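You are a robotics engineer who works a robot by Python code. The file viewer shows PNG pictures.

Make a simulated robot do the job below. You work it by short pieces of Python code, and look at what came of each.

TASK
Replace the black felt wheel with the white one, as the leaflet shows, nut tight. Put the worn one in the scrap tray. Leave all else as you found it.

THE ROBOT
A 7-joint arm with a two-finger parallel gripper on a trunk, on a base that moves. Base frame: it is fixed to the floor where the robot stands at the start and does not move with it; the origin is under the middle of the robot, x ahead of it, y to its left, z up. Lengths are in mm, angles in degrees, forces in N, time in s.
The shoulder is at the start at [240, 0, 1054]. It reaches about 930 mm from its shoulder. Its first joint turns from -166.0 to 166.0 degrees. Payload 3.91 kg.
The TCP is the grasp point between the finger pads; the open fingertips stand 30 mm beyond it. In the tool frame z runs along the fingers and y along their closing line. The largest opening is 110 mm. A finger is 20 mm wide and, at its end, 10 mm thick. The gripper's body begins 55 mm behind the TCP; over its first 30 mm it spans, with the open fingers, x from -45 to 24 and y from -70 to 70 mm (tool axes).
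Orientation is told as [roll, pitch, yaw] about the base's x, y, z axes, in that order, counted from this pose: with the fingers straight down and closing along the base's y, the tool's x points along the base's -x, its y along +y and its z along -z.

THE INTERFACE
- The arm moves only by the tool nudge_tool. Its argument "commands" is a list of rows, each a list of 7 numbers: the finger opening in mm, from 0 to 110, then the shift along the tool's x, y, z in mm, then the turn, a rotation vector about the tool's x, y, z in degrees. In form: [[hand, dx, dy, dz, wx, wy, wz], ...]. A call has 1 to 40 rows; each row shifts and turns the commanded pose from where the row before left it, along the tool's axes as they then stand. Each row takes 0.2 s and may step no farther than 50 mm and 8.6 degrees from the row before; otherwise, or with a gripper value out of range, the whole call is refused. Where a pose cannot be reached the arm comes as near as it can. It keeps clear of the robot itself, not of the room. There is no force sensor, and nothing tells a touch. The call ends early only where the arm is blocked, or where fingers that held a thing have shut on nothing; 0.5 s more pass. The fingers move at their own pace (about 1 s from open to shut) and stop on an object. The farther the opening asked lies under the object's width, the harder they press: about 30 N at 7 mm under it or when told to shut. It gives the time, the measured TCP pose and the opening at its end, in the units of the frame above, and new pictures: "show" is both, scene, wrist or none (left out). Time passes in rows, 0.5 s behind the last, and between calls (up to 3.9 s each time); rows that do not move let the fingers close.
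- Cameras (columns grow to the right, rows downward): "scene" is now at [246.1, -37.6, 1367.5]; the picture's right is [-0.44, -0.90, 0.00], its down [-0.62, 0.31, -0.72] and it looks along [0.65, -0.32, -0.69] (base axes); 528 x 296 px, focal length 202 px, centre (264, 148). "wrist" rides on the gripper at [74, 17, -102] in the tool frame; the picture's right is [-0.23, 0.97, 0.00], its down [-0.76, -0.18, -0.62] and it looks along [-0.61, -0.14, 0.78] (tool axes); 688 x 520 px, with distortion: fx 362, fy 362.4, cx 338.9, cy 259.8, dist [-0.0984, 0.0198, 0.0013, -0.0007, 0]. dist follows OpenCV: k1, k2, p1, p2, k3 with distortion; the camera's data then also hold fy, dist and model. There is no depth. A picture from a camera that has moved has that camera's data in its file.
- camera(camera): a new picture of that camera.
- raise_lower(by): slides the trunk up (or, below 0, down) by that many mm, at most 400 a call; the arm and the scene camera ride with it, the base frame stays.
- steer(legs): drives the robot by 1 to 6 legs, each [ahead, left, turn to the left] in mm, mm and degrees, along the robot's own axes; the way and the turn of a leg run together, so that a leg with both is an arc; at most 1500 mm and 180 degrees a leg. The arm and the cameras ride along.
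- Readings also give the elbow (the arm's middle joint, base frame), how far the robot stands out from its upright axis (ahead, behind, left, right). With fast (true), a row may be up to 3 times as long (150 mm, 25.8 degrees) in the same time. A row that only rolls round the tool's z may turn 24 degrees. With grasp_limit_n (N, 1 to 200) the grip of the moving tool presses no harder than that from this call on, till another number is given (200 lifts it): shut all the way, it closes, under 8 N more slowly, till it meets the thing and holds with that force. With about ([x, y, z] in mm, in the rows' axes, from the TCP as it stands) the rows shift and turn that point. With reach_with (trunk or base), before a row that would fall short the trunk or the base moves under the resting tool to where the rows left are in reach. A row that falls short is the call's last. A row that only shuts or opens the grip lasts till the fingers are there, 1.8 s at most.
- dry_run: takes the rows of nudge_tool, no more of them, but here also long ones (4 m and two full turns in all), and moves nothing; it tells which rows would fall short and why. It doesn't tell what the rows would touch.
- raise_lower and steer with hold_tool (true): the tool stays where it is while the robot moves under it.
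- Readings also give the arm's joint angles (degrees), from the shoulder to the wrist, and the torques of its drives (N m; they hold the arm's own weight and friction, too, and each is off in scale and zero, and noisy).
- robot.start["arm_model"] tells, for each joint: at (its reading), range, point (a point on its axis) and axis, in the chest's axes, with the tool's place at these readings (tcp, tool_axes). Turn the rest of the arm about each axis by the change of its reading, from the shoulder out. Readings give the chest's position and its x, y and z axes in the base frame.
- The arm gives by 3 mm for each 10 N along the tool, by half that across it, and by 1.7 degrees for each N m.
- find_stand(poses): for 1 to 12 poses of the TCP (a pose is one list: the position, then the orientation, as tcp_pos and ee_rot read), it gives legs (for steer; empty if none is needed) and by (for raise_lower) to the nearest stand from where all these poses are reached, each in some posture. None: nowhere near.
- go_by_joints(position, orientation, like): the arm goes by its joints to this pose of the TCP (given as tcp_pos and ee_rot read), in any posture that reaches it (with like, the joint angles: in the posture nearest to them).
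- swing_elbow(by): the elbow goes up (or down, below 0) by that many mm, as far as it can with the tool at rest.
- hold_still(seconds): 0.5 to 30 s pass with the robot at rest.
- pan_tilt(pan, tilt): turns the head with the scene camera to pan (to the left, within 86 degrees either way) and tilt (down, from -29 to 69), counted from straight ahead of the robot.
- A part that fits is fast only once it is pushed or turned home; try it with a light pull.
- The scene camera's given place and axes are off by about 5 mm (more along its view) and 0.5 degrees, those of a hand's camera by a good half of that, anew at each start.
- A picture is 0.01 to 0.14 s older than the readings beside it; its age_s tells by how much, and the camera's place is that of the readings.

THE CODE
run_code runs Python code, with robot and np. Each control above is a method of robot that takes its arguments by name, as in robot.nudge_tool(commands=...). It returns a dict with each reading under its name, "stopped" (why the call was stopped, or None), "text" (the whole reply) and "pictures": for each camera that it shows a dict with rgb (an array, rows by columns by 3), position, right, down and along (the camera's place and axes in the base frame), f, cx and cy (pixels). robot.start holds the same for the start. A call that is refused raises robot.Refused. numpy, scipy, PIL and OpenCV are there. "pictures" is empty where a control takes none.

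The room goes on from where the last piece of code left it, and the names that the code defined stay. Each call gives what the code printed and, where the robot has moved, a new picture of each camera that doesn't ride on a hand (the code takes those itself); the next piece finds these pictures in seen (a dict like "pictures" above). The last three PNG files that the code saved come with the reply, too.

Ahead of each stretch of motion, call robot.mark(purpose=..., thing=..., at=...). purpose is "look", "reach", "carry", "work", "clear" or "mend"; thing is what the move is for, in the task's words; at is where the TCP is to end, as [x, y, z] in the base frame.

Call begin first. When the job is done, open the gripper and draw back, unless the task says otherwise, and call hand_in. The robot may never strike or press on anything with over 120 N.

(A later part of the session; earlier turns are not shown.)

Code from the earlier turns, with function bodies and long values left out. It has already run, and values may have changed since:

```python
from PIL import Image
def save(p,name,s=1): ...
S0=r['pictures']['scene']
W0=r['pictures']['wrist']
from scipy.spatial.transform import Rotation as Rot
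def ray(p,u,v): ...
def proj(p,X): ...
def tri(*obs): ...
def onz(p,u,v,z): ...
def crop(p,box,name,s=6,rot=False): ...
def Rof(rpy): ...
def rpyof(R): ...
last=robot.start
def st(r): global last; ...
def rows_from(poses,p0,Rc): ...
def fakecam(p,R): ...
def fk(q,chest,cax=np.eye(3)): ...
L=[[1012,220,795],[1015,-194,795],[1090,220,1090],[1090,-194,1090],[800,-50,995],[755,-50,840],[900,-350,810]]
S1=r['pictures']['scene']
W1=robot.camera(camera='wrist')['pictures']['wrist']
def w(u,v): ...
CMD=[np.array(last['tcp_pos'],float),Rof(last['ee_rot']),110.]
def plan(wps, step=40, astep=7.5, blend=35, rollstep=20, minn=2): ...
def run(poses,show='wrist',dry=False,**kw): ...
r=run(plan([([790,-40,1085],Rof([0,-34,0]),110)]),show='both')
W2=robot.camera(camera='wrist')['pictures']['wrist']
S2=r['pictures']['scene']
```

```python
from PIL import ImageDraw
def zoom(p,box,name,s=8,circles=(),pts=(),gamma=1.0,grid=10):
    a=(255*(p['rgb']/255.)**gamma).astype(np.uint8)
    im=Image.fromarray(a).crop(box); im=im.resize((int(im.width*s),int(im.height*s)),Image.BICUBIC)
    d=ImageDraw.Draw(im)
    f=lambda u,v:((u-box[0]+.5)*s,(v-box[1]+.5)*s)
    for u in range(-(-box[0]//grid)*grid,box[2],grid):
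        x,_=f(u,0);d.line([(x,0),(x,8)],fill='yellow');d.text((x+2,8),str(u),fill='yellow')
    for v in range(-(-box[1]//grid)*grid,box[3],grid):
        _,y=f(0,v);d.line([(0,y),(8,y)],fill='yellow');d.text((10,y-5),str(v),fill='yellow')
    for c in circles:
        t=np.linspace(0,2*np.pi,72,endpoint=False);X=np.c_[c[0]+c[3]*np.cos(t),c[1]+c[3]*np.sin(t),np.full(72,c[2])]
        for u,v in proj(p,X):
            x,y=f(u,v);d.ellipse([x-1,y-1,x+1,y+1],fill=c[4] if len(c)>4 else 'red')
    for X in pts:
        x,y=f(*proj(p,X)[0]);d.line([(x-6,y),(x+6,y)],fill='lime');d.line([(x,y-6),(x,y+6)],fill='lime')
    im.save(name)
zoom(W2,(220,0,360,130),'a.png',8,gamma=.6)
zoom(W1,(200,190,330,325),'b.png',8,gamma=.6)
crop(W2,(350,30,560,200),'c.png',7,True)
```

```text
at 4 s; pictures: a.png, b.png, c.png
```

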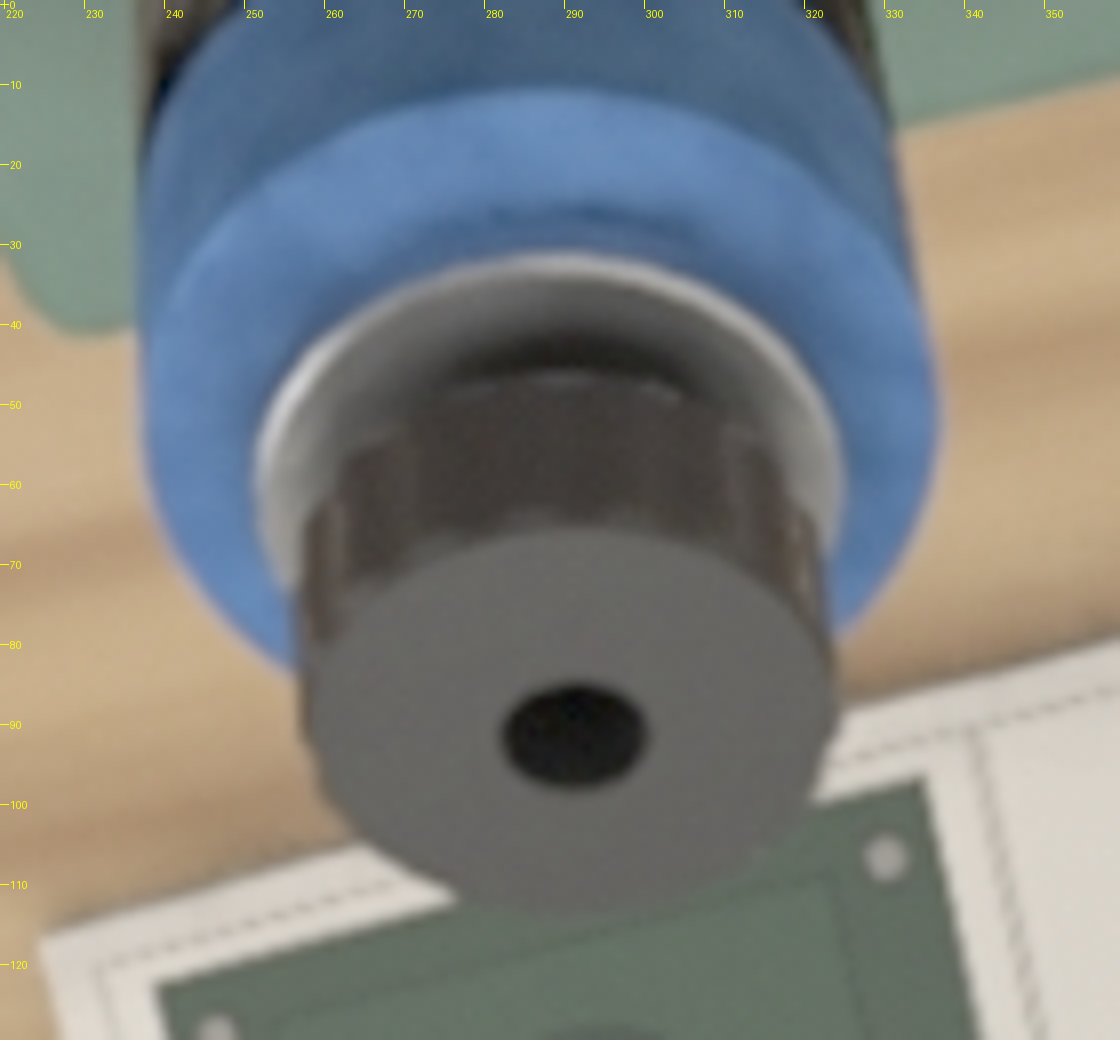

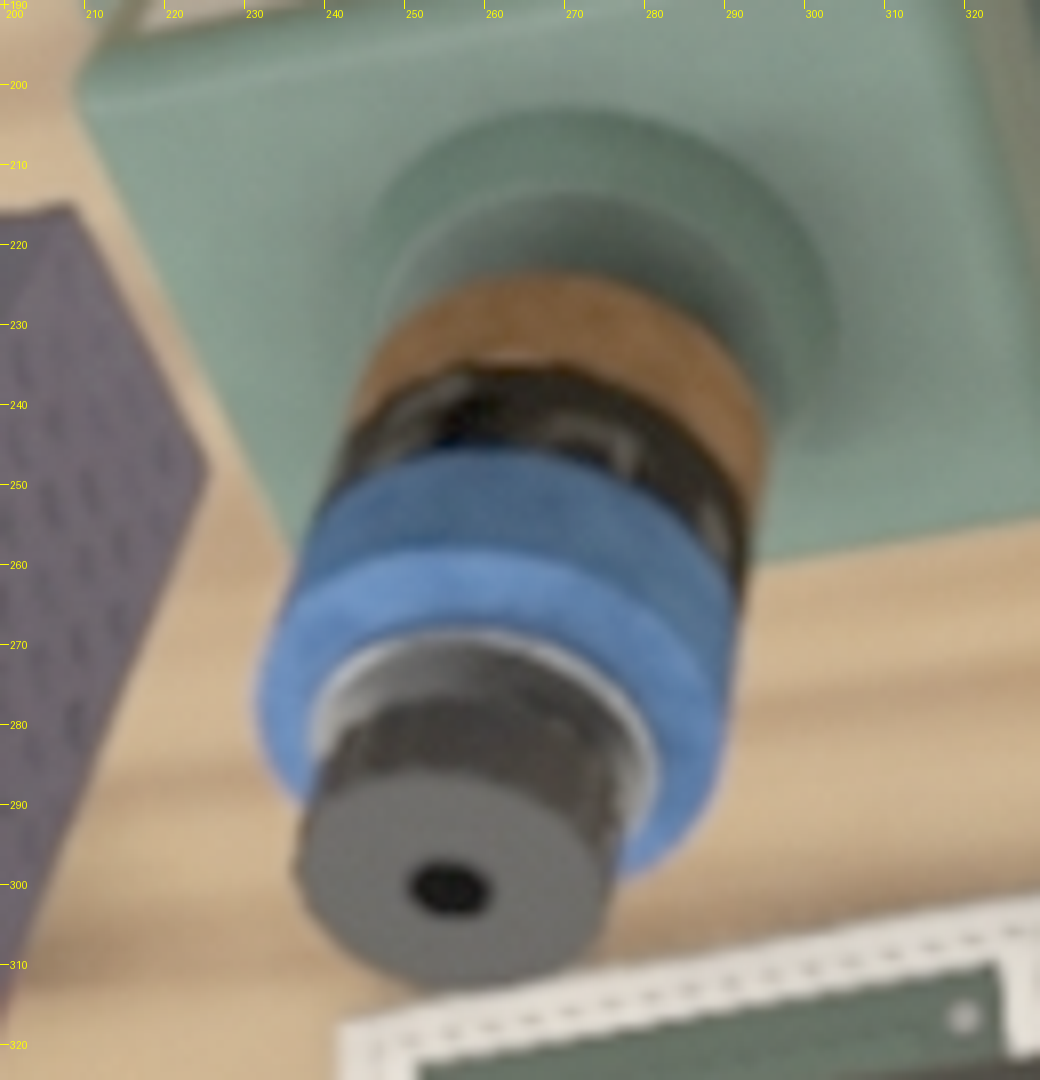

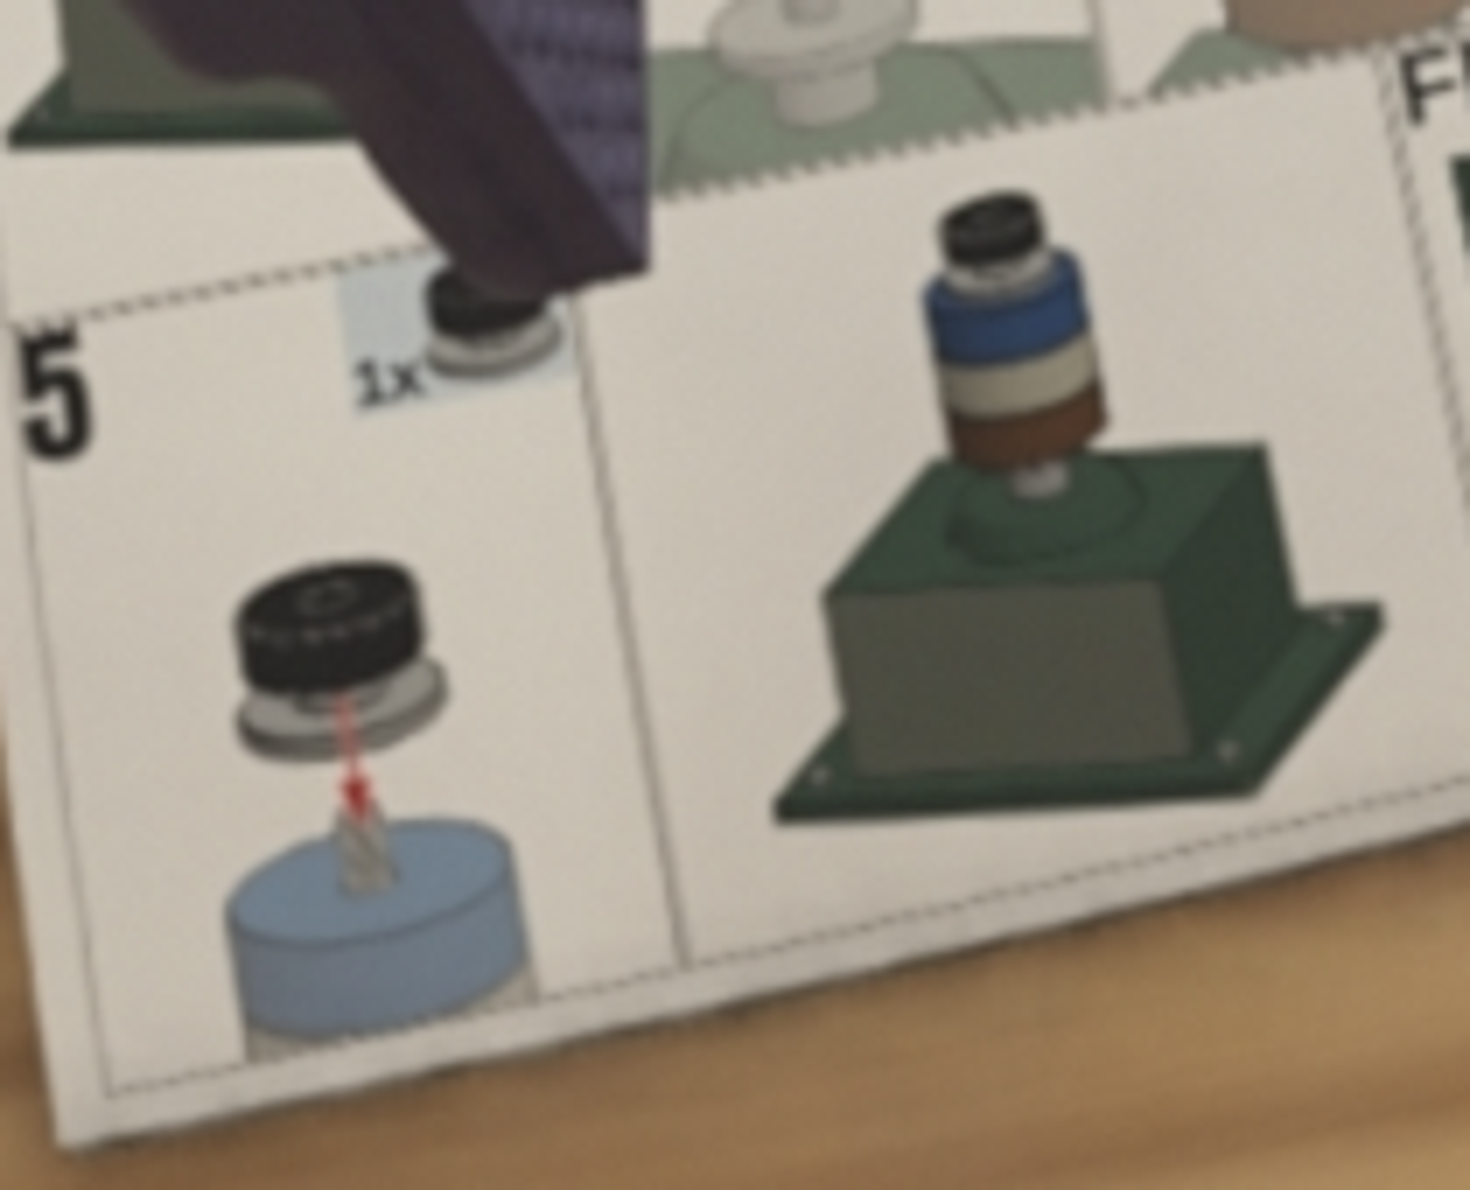

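```python
N,e=tri((W2,291.3,91.4),(W1,255.7,300.5));print(N,e)
from scipy.optimize import least_squares
def fitcirc(obs,c0,fixxy=None,fixr=None):
    def res(x):
        c=list(x)
        if fixxy is not None: c[:2]=fixxy
        if fixr is not None: c[3]=fixr
        out=[]
        for p,pts in obs:
            for u,v in pts:
                o,d=ray(p,u,v);X=o+d*(c[2]-o[2])/d[2];out.append(np.hypot(X[0]-c[0],X[1]-c[1])-c[3])
        return out
    s=least_squares(res,c0);return s.x.round(1),np.abs(s.fun).max().round(2)
def Z(box,s,pts): return [(box[0]+x/s-.5,box[1]+y/s-.5) for x,y in pts]
A=lambda pts:(W2,Z((220,0),8,pts)); B=lambda pts:(W1,Z((200,190),8,pts))
c0=[N[0],N[1],980,20]
print('nut top',fitcirc([A([(580,527),(450,550),(730,563),(838,705),(300,730),(400,872),(600,912),(815,797)]),B([(430,773),(295,870),(612,900),(470,994),(350,958)])],c0,N[:2]))
print('nut low',fitcirc([A([(570,370),(480,382),(690,398)]),B([(450,698)])],c0,N[:2],18))
print('flange',fitcirc([A([(560,252),(255,480),(846,490),(330,330),(770,340)]),B([(470,628),(310,730),(657,775)])],c0,N[:2]))
print('blue top',fitcirc([A([(550,88),(138,420),(942,410),(250,190),(820,175),(240,630),(890,570)]),B([(460,548),(255,700),(727,740),(680,848)])],c0,N[:2]))
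for n,pts in dict(bluelow=[(490,446),(400,462),(640,490)],blacklow=[(520,365),(420,380),(670,410)],brownlow=[(550,272),(450,290),(680,315)]).items():
    print(n,[fitcirc([B(pts)],c0,N[:2],rr)[0][2] for rr in (27,28,29,30)])
print('screws',tri((W1,*w(717,498)),(W0,576/2-.5,515/2-.5)),tri((W1,*w(682,350)),(W0,615/2-.5,616/2-.5)))
w2=lambda u,v:(688-u/2.5-.5,400-v/2.5-.5)
print('leaf',tri((W1,*w(401,255)),(W2,*w2(341,910))),tri((W1,*w(891,164)),(W2,*w2(1158,708))))
for n,(u,v) in dict(bl=(674,433),br=(785,399),fr=(826,455),fl=(700,497)).items(): print('tray',n,onz(S2,u/3-.5,v/3-.5,830))
print(tri((S2,674/3-.5,433/3-.5),(W2,*w2(1300,656))),tri((S2,785/3-.5,399/3-.5),(W2,*w2(1555,586))),tri((S2,700/3-.5,497/3-.5),(W2,*w2(1475,840))))
```

```text
[818.8 -57.2 979. ] [2.4, 2.4]
nut top (array([  818.8, -1335.7,   979.7,    17.5]), np.float64(4.2))
nut low (array([818.8, -65.8, 967.5,  20. ]), np.float64(3.81))
flange (array([ 818.8, -177. ,  958.2,   20.4]), np.float64(3.9))
blue top (array([818.8, 381.5, 953.6,  28.3]), np.float64(3.89))
bluelow [np.float64(927.0), np.float64(928.5), np.float64(930.0), np.float64(931.4)]
blacklow [np.float64(909.0), np.float64(910.6), np.float64(912.2), np.float64(913.7)]
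brownlow [np.float64(887.9), np.float64(889.6), np.float64(891.3), np.float64(892.9)]
screws (array([767.4,  19.5, 786.3]), [1.0, 1.0]) (array([876.5,  17.5, 787.1]), [0.8, 0.8])
leaf (array([1016.5,  214.6,  785.2]), [2.2, 2.2]) (array([1019.6, -197. ,  791.9]), [2.2, 2.2])
tray bl [ 986.5 -256.6  830. ]
tray br [ 985.1 -417.   830. ]
tray fr [ 862.5 -415.2  830. ]
tray fl [ 866.4 -248.9  830. ]
(array([ 987.7, -256.7,  830.8]), [1.4, 1.4]) (array([ 997.8, -422.9,  818.9]), [0.3, 0.3]) (array([ 869. , -249.8,  831.3]), [2.8, 2.8])
at 4 s; pictures: none, as the robot has not moved
```

```python
print(proj(fakecam([0,0,0],np.eye(3)),[[10,-55,30],[-10,-55,30],[10,55,30],[-10,55,30]]).round(1))
robot.mark(purpose='reach',thing='nut',at=[819,-56,993])
r=run(plan([([817,-55,1025],Rof([0,0,-50]),75)],astep=8.3))
def wshot():
    r=robot.camera(camera='wrist');p=r['pictures']['wrist'];p['tcp']=np.array(last['tcp_pos']);p['R']=Rof(last['ee_rot']);p['cmd']=CMD[0].copy();p['cmdR']=CMD[1].copy();p['gap']=last['finger_gap'];return p
def wavg(n=6):
    ps=[wshot() for i in range(n)];p=ps[-1];p['rgb']=np.mean([q['rgb'] for q in ps],0).round().astype(np.uint8);return p
W3=wshot();save(W3,'w.png',2)
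```

```text
[[209.8 211.7]
 [228.7 248.3]
 [473.3 155.6]
 [474.1 200. ]]
t 6.6 tcp [817.0, -54.2, 1025.3] rot [-0.1, -0.2, -50.1] gap 73.8 stop None
   q [51.9, 104.3, -72.6, 110.8, -70.3, 100.6, -67.1] tq [-0.69, 14.56, 7.48, -3.25, -0.01, -0.12, 0.04] elbow [631.0, -351.9, 1152.5] chest [287.3, -99.1, 1053.5]
   err [0.  0.8 0.3] [-0.22 -0.05 -0.1 ]
at 7 s; pictures: scene, w.png
```

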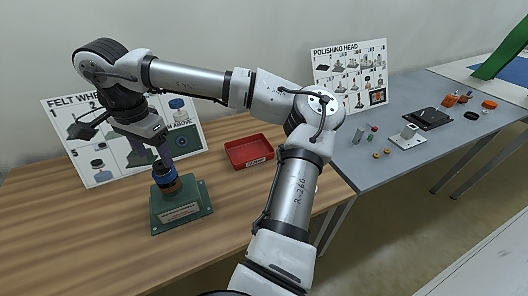

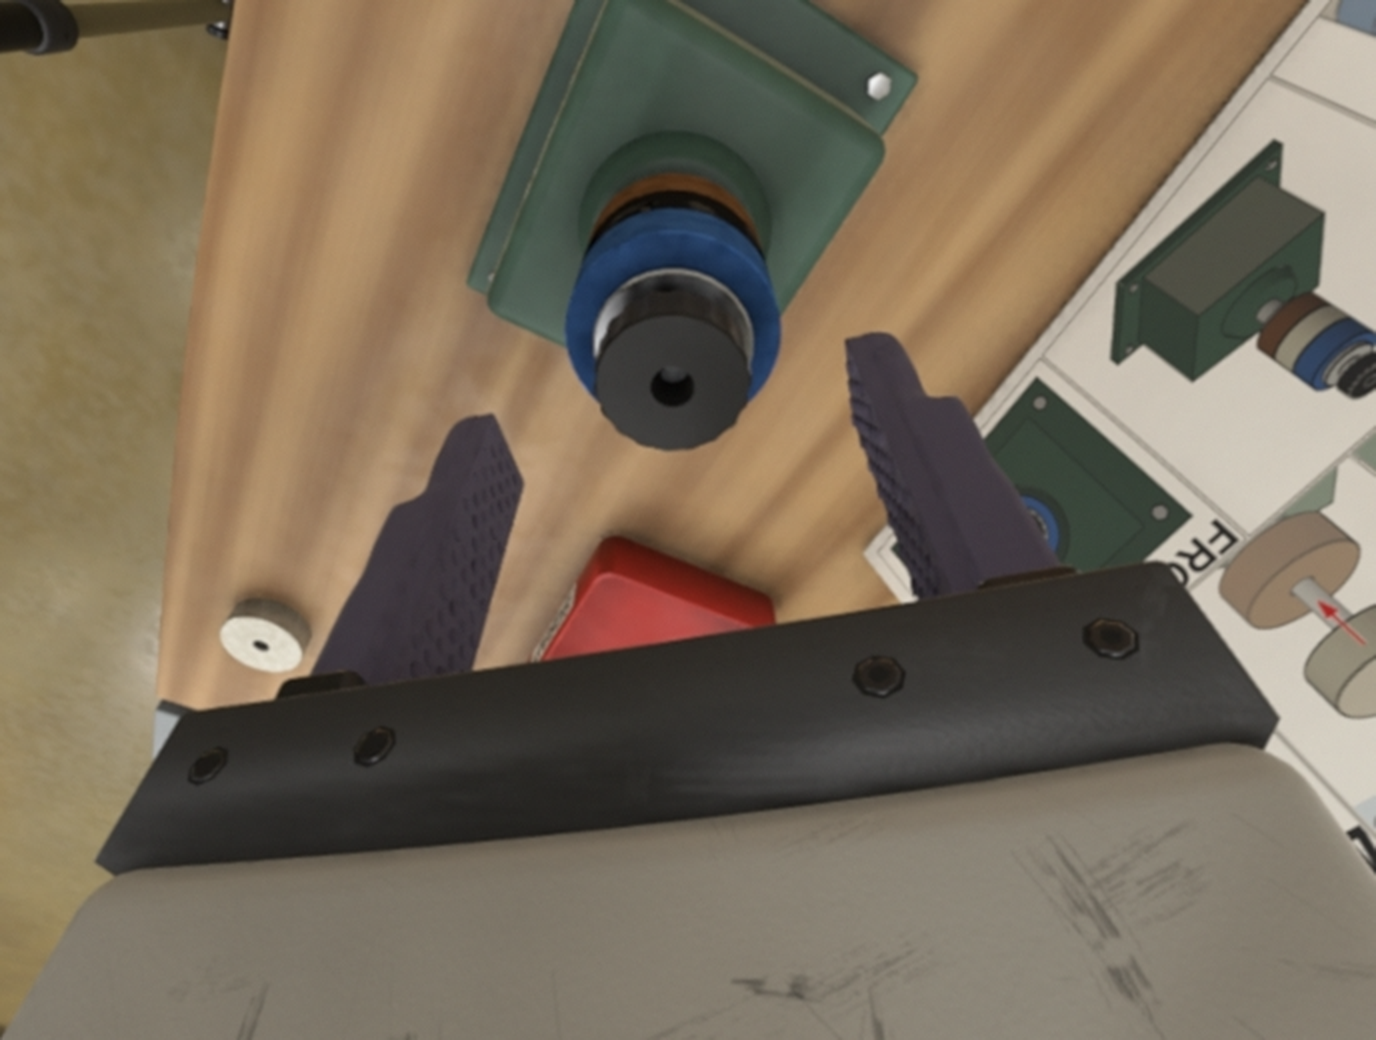

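```python
def yawR(y): return Rof([0,0,y])
def rollposes(deg,g=None,step=22,dz=0,ease=True):
    # deg: turn about base z (positive = counter-clockwise from above)
    n=int(np.ceil(abs(deg)/step+(1 if ease else 0)));wt=np.ones(n)
    if ease and n>2: wt[0]=wt[-1]=.5
    f=np.cumsum(wt)/wt.sum();g=CMD[2] if g is None else g
    return [(g,CMD[0]+np.array([0,0,dz*x]),CMD[1]@Rot.from_rotvec([0,0,-deg*x],degrees=True).as_matrix()) for x in f]
r=run(rollposes(-150))
W4=wshot();save(W4,'w.png',2)
zoom(W3,(270,60,400,235),'a.png',6,gamma=.6);zoom(W4,(270,60,400,235),'b.png',6,gamma=.6)
```

```text
t 8.6 tcp [816.8, -54.4, 1025.2] rot [0.1, 0.1, 159.6] gap 73.8 stop None
   q [54.0, 111.4, -77.1, 110.8, -65.5, 93.8, 80.4] tq [0.07, 14.12, 7.46, -3.38, -0.09, -0.01, -0.01] elbow [610.6, -348.2, 1193.1] chest [287.2, -99.0, 1053.3]
   err [-0.2  0.6  0.2] [-0.13 -0.06 -0.4 ]
at 9 s; pictures: scene, w.png, a.png, b.png
```

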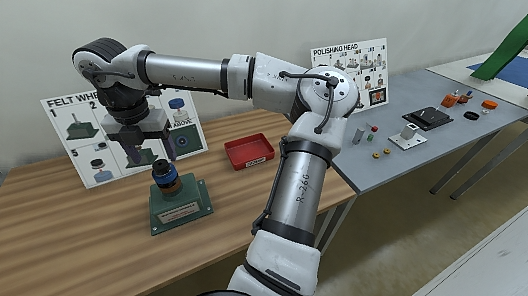

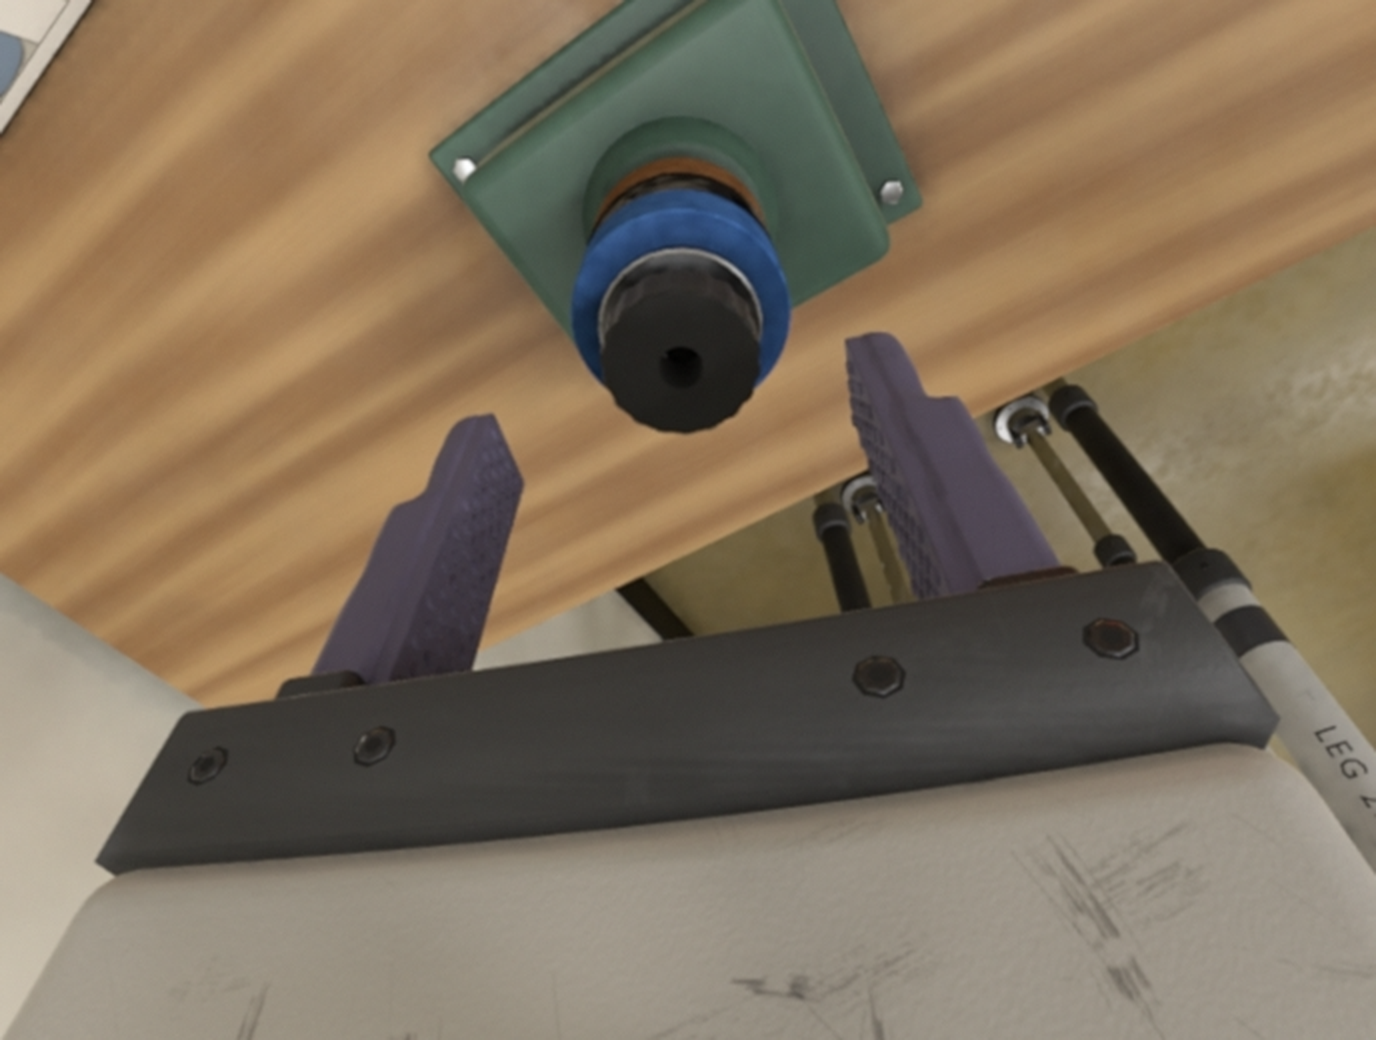

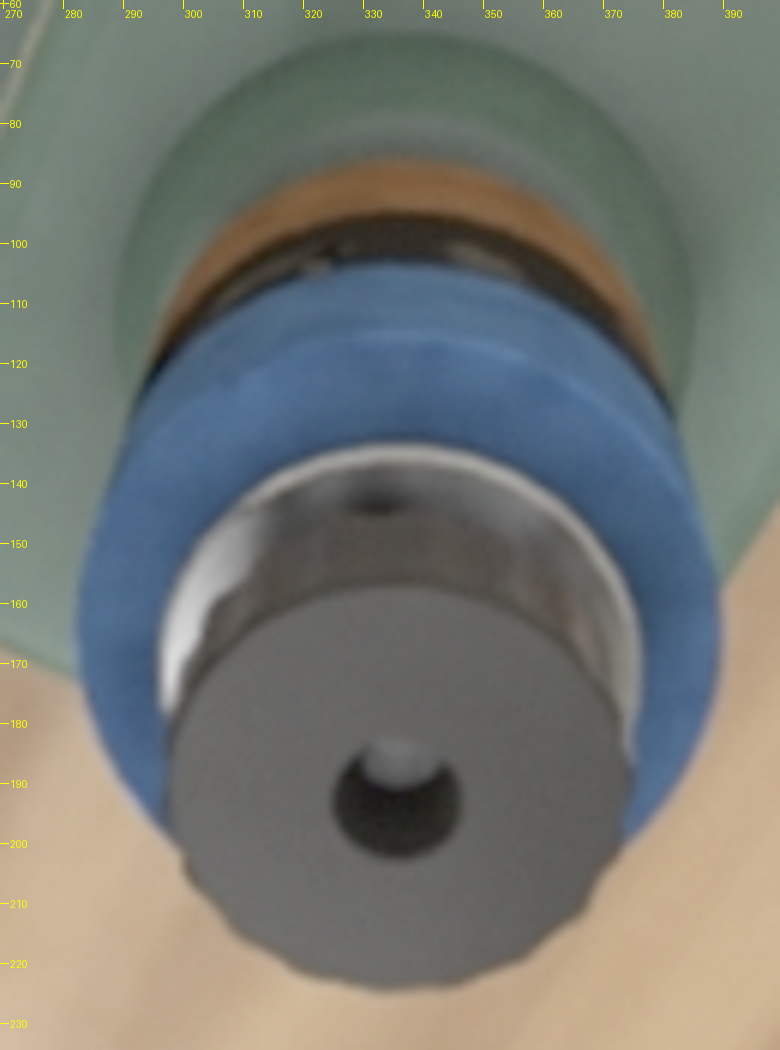

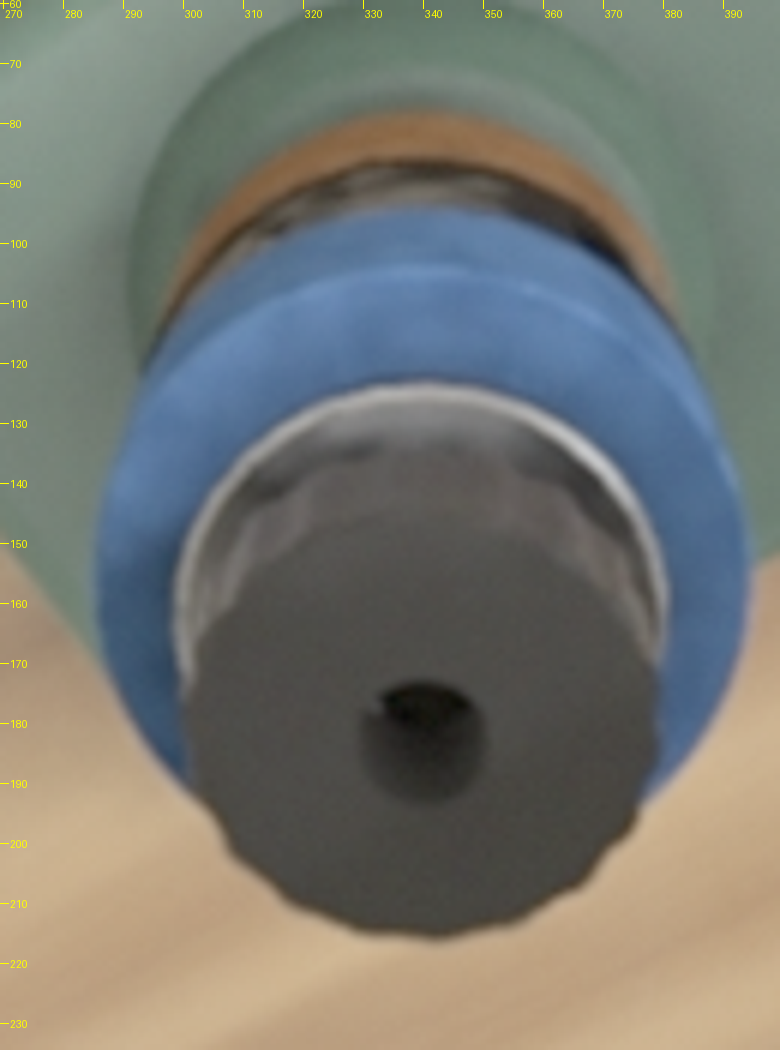

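```python
h=lambda u,v:(u/2-.5,v/2-.5)
PIC=dict(W0=W0,W1=W1,W2=W2,W3=W3,W4=W4)
OBS={'nut':dict(W1=(255.7,300.5),W2=(291.3,91.4),W3=(335.7,192.4),W4=(340.0,183.1)),
'fl':dict(W0=h(576,515),W1=w(717,498),W4=h(464,168)),
'bl':dict(W0=h(615,616),W1=w(682,350),W3=h(878,86)),
'fr':dict(W1=w(954,447),W4=h(892,191)),
'white':dict(W0=h(5,555),W3=h(261,646)),
'lbr':dict(W1=w(891,164),W2=w2(1158,708),W3=h(864,547)),
'lbl':dict(W1=w(401,255),W2=w2(341,910)),
'd1':dict(W1=(319.9,316.6),W2=(330.2,106.7),W3=h(1040,402)),
'd2':dict(W2=w2(858,574),W3=h(1160,512))}
def adj(p,m,e=np.zeros(6)):
    c=dict(p);R=np.array([p['right'],p['down'],p['along']]).T
    pos=p['position']+R@m[:3]; R2=R@Rot.from_rotvec(m[3:],degrees=True).as_matrix()
    Re=Rot.from_rotvec(e[3:],degrees=True).as_matrix(); piv=p['position']+R@np.array([0.5,-4,127.])
    c['position']=piv+Re@(pos-piv)+e[:3]; R2=Re@R2
    c['right'],c['down'],c['along']=R2.T;return c
def bundle():
    pn=list(PIC);fn=list(OBS)
    X0=np.array([tri(*[(PIC[k],*uv) for k,uv in OBS[f].items()])[0] for f in fn])
    def res(x):
        m=x[:6];E=x[6:6+6*len(pn)].reshape(-1,6);X=x[6+6*len(pn):].reshape(-1,3)
        C={k:adj(PIC[k],m,E[i]) for i,k in enumerate(pn)}
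        o=[m[:3]/3,m[3:]/.35,(E[:,:3]/.35).ravel(),(E[:,3:]/.1).ravel()]
        for j,f in enumerate(fn):
            for k,uv in OBS[f].items(): o.append((proj(C[k],X[j])[0]-uv)/.5)
        return np.concatenate(o)
    s=least_squares(res,np.r_[np.zeros(6+6*len(pn)),X0.ravel()],diff_step=None)
    sd=np.sqrt(np.diag(np.linalg.inv(s.jac.T@s.jac)))
    print('mount',s.x[:6].round(2),sd[:6].round(2),'cost',s.cost.round(1))
    X=s.x[6+6*len(pn):].reshape(-1,3);sx=sd[6+6*len(pn):].reshape(-1,3)
    for j,f in enumerate(fn): print(f,X[j].round(1),sx[j].round(1))
    print(s.x[6:6+6*len(pn)].reshape(-1,6).round(2))
    return s.x[:6],dict(zip(fn,X))
M,XS=bundle()
fc=adj(fakecam([0,0,0],np.eye(3)),M)
print(proj(fc,[[10,-55,30],[-10,-55,30],[10,55,30],[-10,55,30]]).round(1))
t=dict(fc);t['rgb']=W3['rgb'];g=73.8/2
zoom(t,(200,140,480,280),'a.png',5,pts=[[10,-g,30],[-10,-g,30],[10,g,30],[-10,g,30],[0,0,46]],gamma=.7)
```

```text
mount [-6.89  0.97  6.21 -3.24  1.96  3.03] [0.39 0.9  0.95 0.15 0.11 0.13] cost 1835.7
nut [ 818.1  -55.1 1002.7] [0.3 0.3 1.3]
fl [834.5  21.3 752. ] [0.7 0.6 3. ]
bl [895.3  11.4 813.7] [1.1 0.8 2.5]
fr [ 761.  -116.   860.2] [0.5 0.7 2.1]
white [ 709.6 -453.6  786.1] [1.3 2.9 2.7]
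lbr [ 995.8 -170.5  857.6] [3.2 1.9 3.7]
lbl [1005.8  191.3  856.5] [3.3 2.2 3.7]
d1 [996.8 -54.2 883.9] [3.1 0.8 3.5]
d2 [1013.8  -53.4  950. ] [4.  0.8 3.1]
[[-0.08  0.33  0.45 -0.24 -0.08  0.02]
 [-0.01 -2.7   1.64 -1.1  -0.43 -0.42]
 [-0.2  -0.68  0.12 -0.44 -0.43 -0.69]
 [ 1.53  2.69  0.17  1.75 -0.34  0.56]
 [-1.23  0.35 -2.38 -0.7   0.8   0.08]]
[[203.4 192.8]
 [225.3 230.7]
 [479.3 120.4]
 [479.8 167.5]]
at 9 s; pictures: a.png
```

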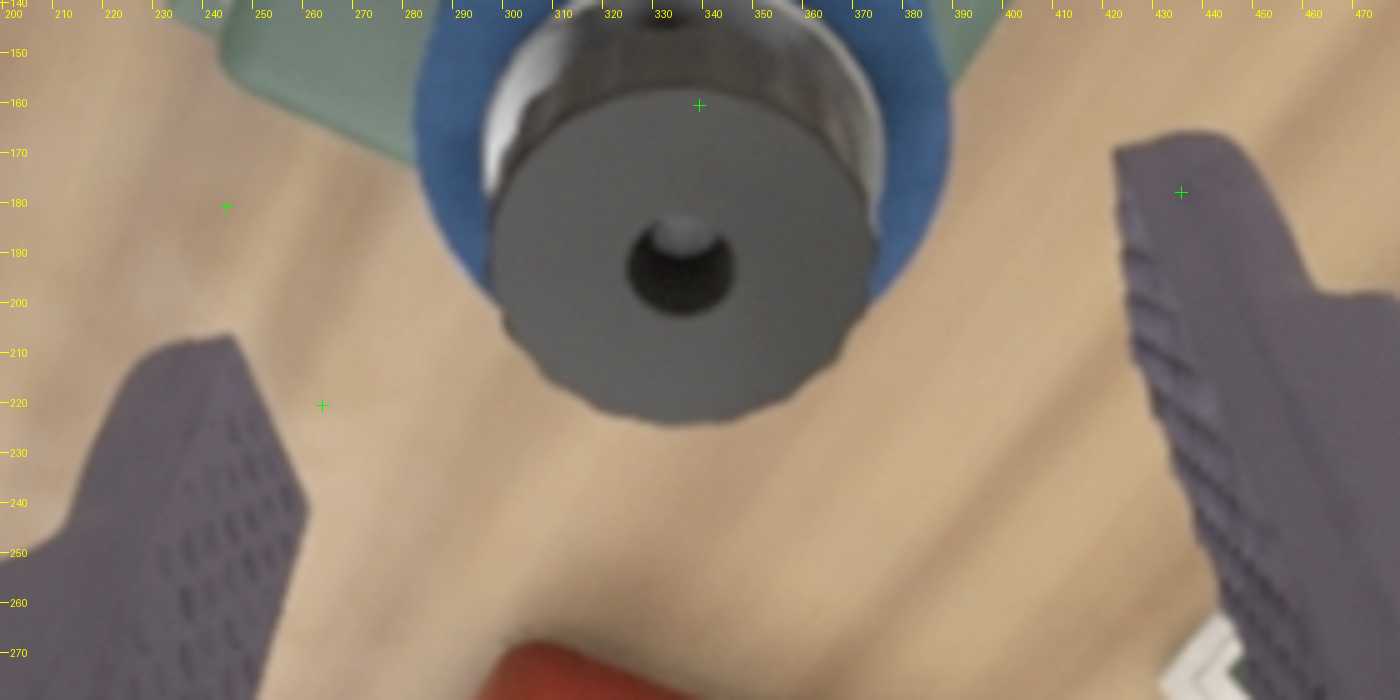

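```python
print(onz(W4,*h(464,168),787),onz(W4,*h(892,191),787))
OBS['bl']['W4']=OBS['fl'].pop('W4')
M,XS=bundle()
fc=adj(fakecam([0,0,0],np.eye(3)),M)
print(proj(fc,[[10,-55,30],[-10,-55,30],[10,55,30],[-10,55,30]]).round(1))
t=dict(fc);t['rgb']=W3['rgb'];g=73.8/2
zoom(t,(200,140,480,280),'a.png',5,pts=[[10,-g,30],[-10,-g,30],[10,g,30],[-10,g,30],[0,0,46]],gamma=.7)
```

```text
[872.8  22.5 787. ] [ 759.  -131.7  787. ]
mount [ 0.83  0.12 -7.22 -0.19  0.07 -0.04] [0.43 0.98 0.97 0.15 0.11 0.13] cost 13.4
nut [817.9 -56.9 979.6] [0.3 0.3 1.3]
fl [764.4  21.7 794.1] [1.8 1.  3.8]
bl [874.7  19.4 793.6] [0.7 0.7 2.6]
fr [ 761.7 -134.2  794. ] [0.6 0.8 2.6]
white [ 689.  -457.5  801.2] [1.3 2.9 2.7]
lbr [1023.7 -199.2  788.1] [3.7 2.4 4.7]
lbl [1014.1  217.5  788.2] [3.8 2.5 4.7]
d1 [1033.   -60.1  807.9] [3.7 1.  4.6]
d2 [1070.8  -58.5  880.6] [4.8 1.1 4.2]
[[ 0.07  0.09  0.07 -0.02 -0.05  0.05]
 [-0.   -0.11  0.01 -0.05  0.03 -0.01]
 [-0.09 -0.06 -0.15  0.05  0.04 -0.02]
 [ 0.07  0.07  0.12 -0.01 -0.05  0.01]
 [-0.05  0.01 -0.05 -0.   -0.   -0.01]]
[[213.2 212.3]
 [231.1 247.3]
 [464.5 159.1]
 [465.8 201.3]]
at 9 s; pictures: a.png
```

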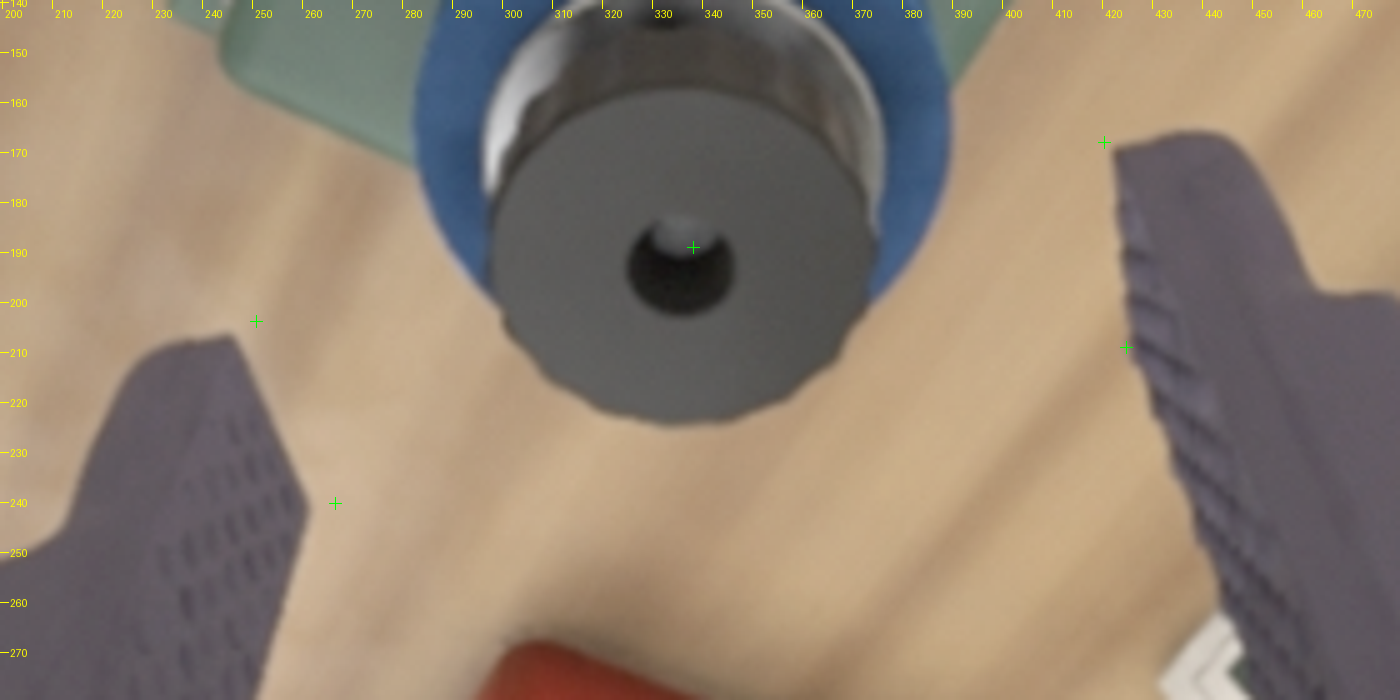

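```python
C=lambda p:adj(p,M)
AX=XS['nut'][:2].copy()
A=lambda pts:(C(W2),Z((220,0),8,pts)); B=lambda pts:(C(W1),Z((200,190),8,pts))
D=lambda pts:(C(W3),Z((270,60),6,pts)); E=lambda pts:(C(W4),Z((270,60),6,pts))
print('nut top',fitcirc([A([(580,527),(450,550),(730,563),(838,705),(300,730),(400,872),(600,912),(815,797)]),B([(430,773),(295,870),(612,900),(470,994),(350,958)]),D([(400,586),(168,780),(635,780),(400,992)]),E([(182,730),(662,740),(430,938)])],c0))
print('nut low',fitcirc([A([(570,370),(480,382),(690,398)]),B([(450,698)])],c0,AX,18))
print('flange',fitcirc([A([(560,252),(255,480),(846,490),(330,330),(770,340)]),B([(470,628),(310,730),(657,775)]),D([(400,443),(158,660),(643,660)]),E([(420,382),(173,610),(669,610)])],c0))
print('blue top',fitcirc([A([(550,88),(138,420),(942,410),(250,190),(820,175),(240,630),(890,570)]),B([(460,548),(255,700),(727,740),(680,848)]),D([(400,333),(77,630),(722,630),(130,800),(670,790)]),E([(420,268),(95,580),(752,570),(140,735),(700,745)])],c0))
for n,pts in dict(bluelow=[B([(490,446),(400,462),(640,490)]),D([(400,260)]),E([(420,207)])],blacklow=[B([(520,365),(420,380),(670,410)]),D([(400,212)]),E([(420,157)])],brownlow=[B([(550,272),(450,290),(680,315)]),D([(400,157)]),E([(420,108)])]).items():
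    print(n,[fitcirc(pts,c0,AX,rr) for rr in (28,29,30)])
cs=[(*AX,979.6,18),(*AX,965.6,18),(*AX,953.5,29),(*AX,931.5,29,'yellow'),(*AX,909.5,29,'lime'),(*AX,887.5,29,'cyan')]
zoom(C(W1),(200,190,330,325),'b.png',8,cs,gamma=.6)
```

```text
nut top (array([818.3, -56.9, 979.5,  18.3]), np.float64(0.7))
nut low (array([818.8, -56.9, 966.1,  20. ]), np.float64(0.52))
flange (array([818. , -56.8, 958.2,  21.1]), np.float64(0.56))
blue top (array([817.8, -56.8, 952.9,  28.8]), np.float64(0.58))
bluelow [(array([818.8,  22.3, 931.3,  20. ]), np.float64(0.44)), (array([818.8,  22.4, 933. ,  20. ]), np.float64(0.27)), (array([818.8,  22.5, 934.6,  20. ]), np.float64(0.87))]
blacklow [(array([ 818.8, 1219.7,  913.2,   20. ]), np.float64(0.61)), (array([ 818.8, 1219.9,  915.1,   20. ]), np.float64(0.52)), (array([ 818.8, 1224.8,  916.8,   20. ]), np.float64(0.97))]
brownlow [(array([818.8, -57.2, 892. ,  20. ]), np.float64(0.82)), (array([818.8, -57.2, 893.9,  20. ]), np.float64(0.31)), (array([818.8, -56. , 895.8,  20. ]), np.float64(0.69))]
at 9 s; pictures: b.png
```

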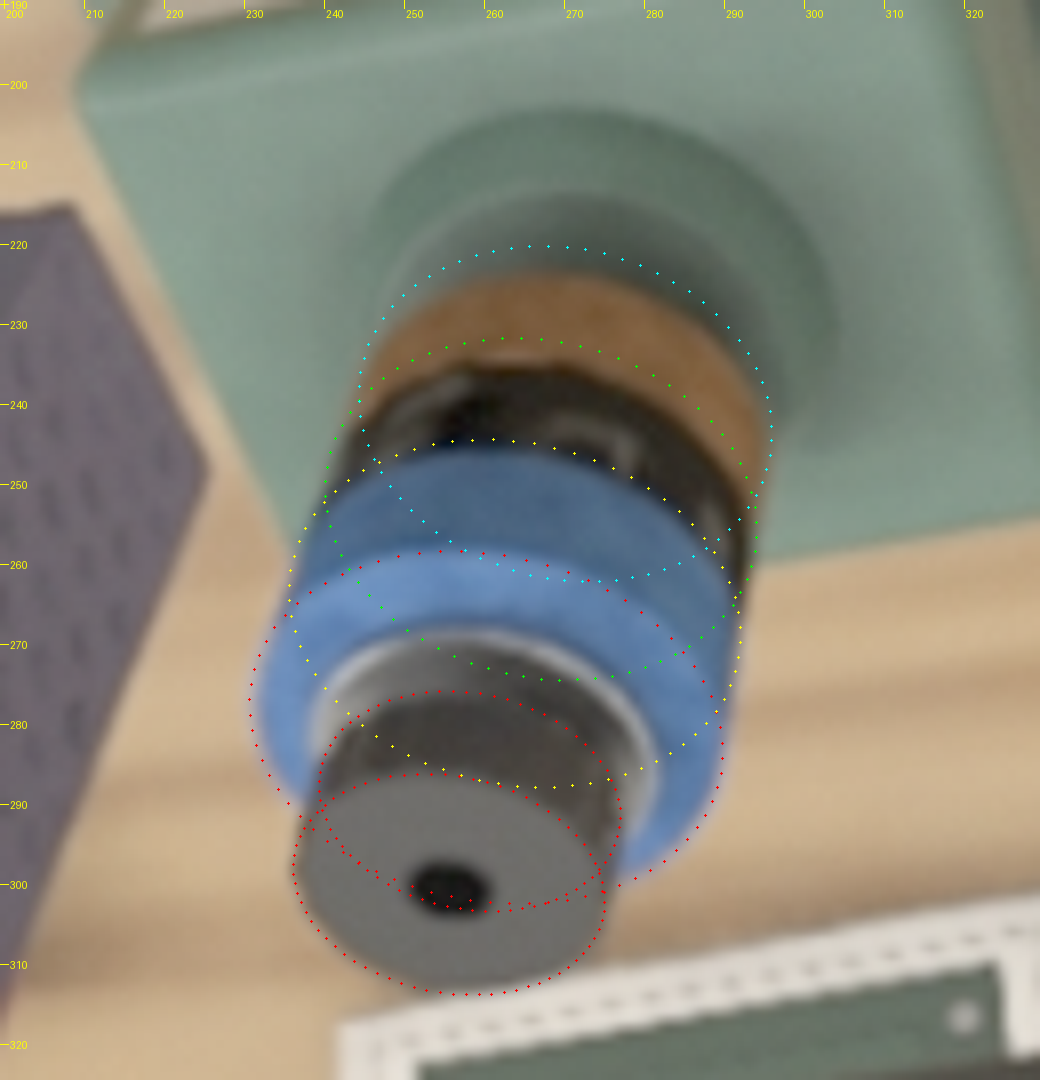

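```python
CMD[0]=CMD[0]+np.array([-0.2,0.75,0.1]);CMD[1]=Rot.from_rotvec([-0.1,0,-0.1],degrees=True).as_matrix()@CMD[1]
AX=np.array([818.0,-56.9])
robot.mark(purpose='reach',thing='nut',at=[818,-57,993])
r=run(plan([([*AX,993],yawR(160-78),52)],astep=8.4))
W5=wshot();zoom(C(W5),(220,100,480,340),'a.png',4,[(*AX,979.6,18),(*AX,979.6,5)],gamma=.7,grid=20)
```

```text
t 11.2 tcp [819.2, -56.3, 992.7] rot [0.0, 0.2, 81.8] gap 51.9 stop None
   q [54.9, 113.2, -82.6, 113.0, -65.9, 87.5, 157.3] tq [0.19, 14.35, 7.49, -3.55, -0.01, -0.03, -0.03] elbow [605.4, -349.4, 1200.3] chest [287.3, -99.0, 1053.8]
   err [ 1.2  0.6 -0.3] [-0.2   0.03 -0.2 ]
at 11 s; pictures: scene, a.png
```

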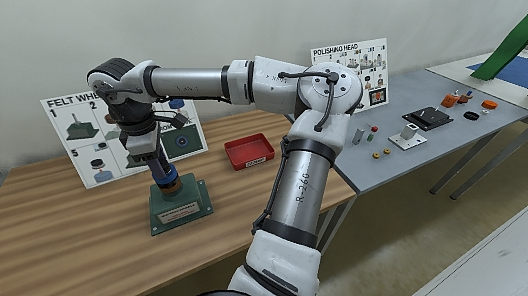

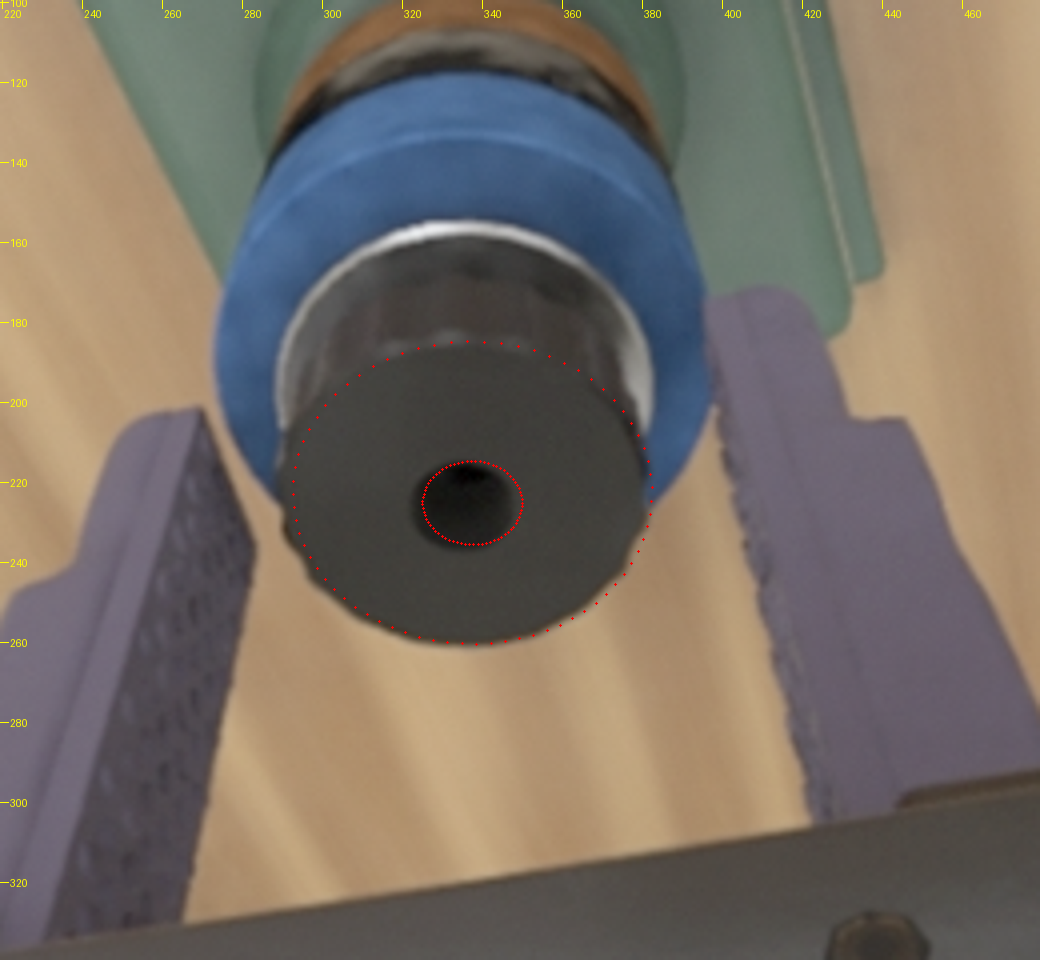

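```python
robot.mark(purpose='work',thing='nut',at=[818,-57,993])
def grip(g,**kw): return run([(g,CMD[0],CMD[1])],**kw)
r=grip(0);W6=wavg()
r=run(rollposes(90,step=20));W7=wavg()
zoom(C(W6),(220,100,480,340),'a.png',4,[(*AX,979.6,18),(*AX,979.6,5)],gamma=.7,grid=20)
zoom(C(W7),(220,100,480,340),'b.png',4,[(*AX,979.6,18),(*AX,979.6,5),(*AX,953,28.8)],gamma=.7,grid=20)
```

```text
t 12.1 tcp [819.7, -56.7, 992.6] rot [0.0, 0.2, 82.0] gap 36.4 stop None
   q [54.9, 113.2, -82.7, 112.9, -66.0, 87.6, 157.0] tq [0.15, 14.31, 7.41, -4.02, -0.18, 0.0, 0.0] elbow [609.2, -346.4, 1201.8] chest [287.3, -99.1, 1053.8]
   err [ 1.7  0.2 -0.4] [-0.2   0.03 -0.  ]
t 13.7 tcp [820.6, -56.3, 994.3] rot [0.0, 0.2, 172.1] gap 35.2 stop None
   q [52.8, 102.6, -75.9, 112.9, -73.0, 97.6, 70.7] tq [-0.78, 14.67, 8.37, -1.89, 0.43, 0.23, 0.02] elbow [626.1, -358.6, 1140.3] chest [287.2, -100.1, 1053.1]
   err [2.6 0.6 1.3] [-0.03 -0.2   0.1 ]
at 14 s; pictures: scene, a.png, b.png
```

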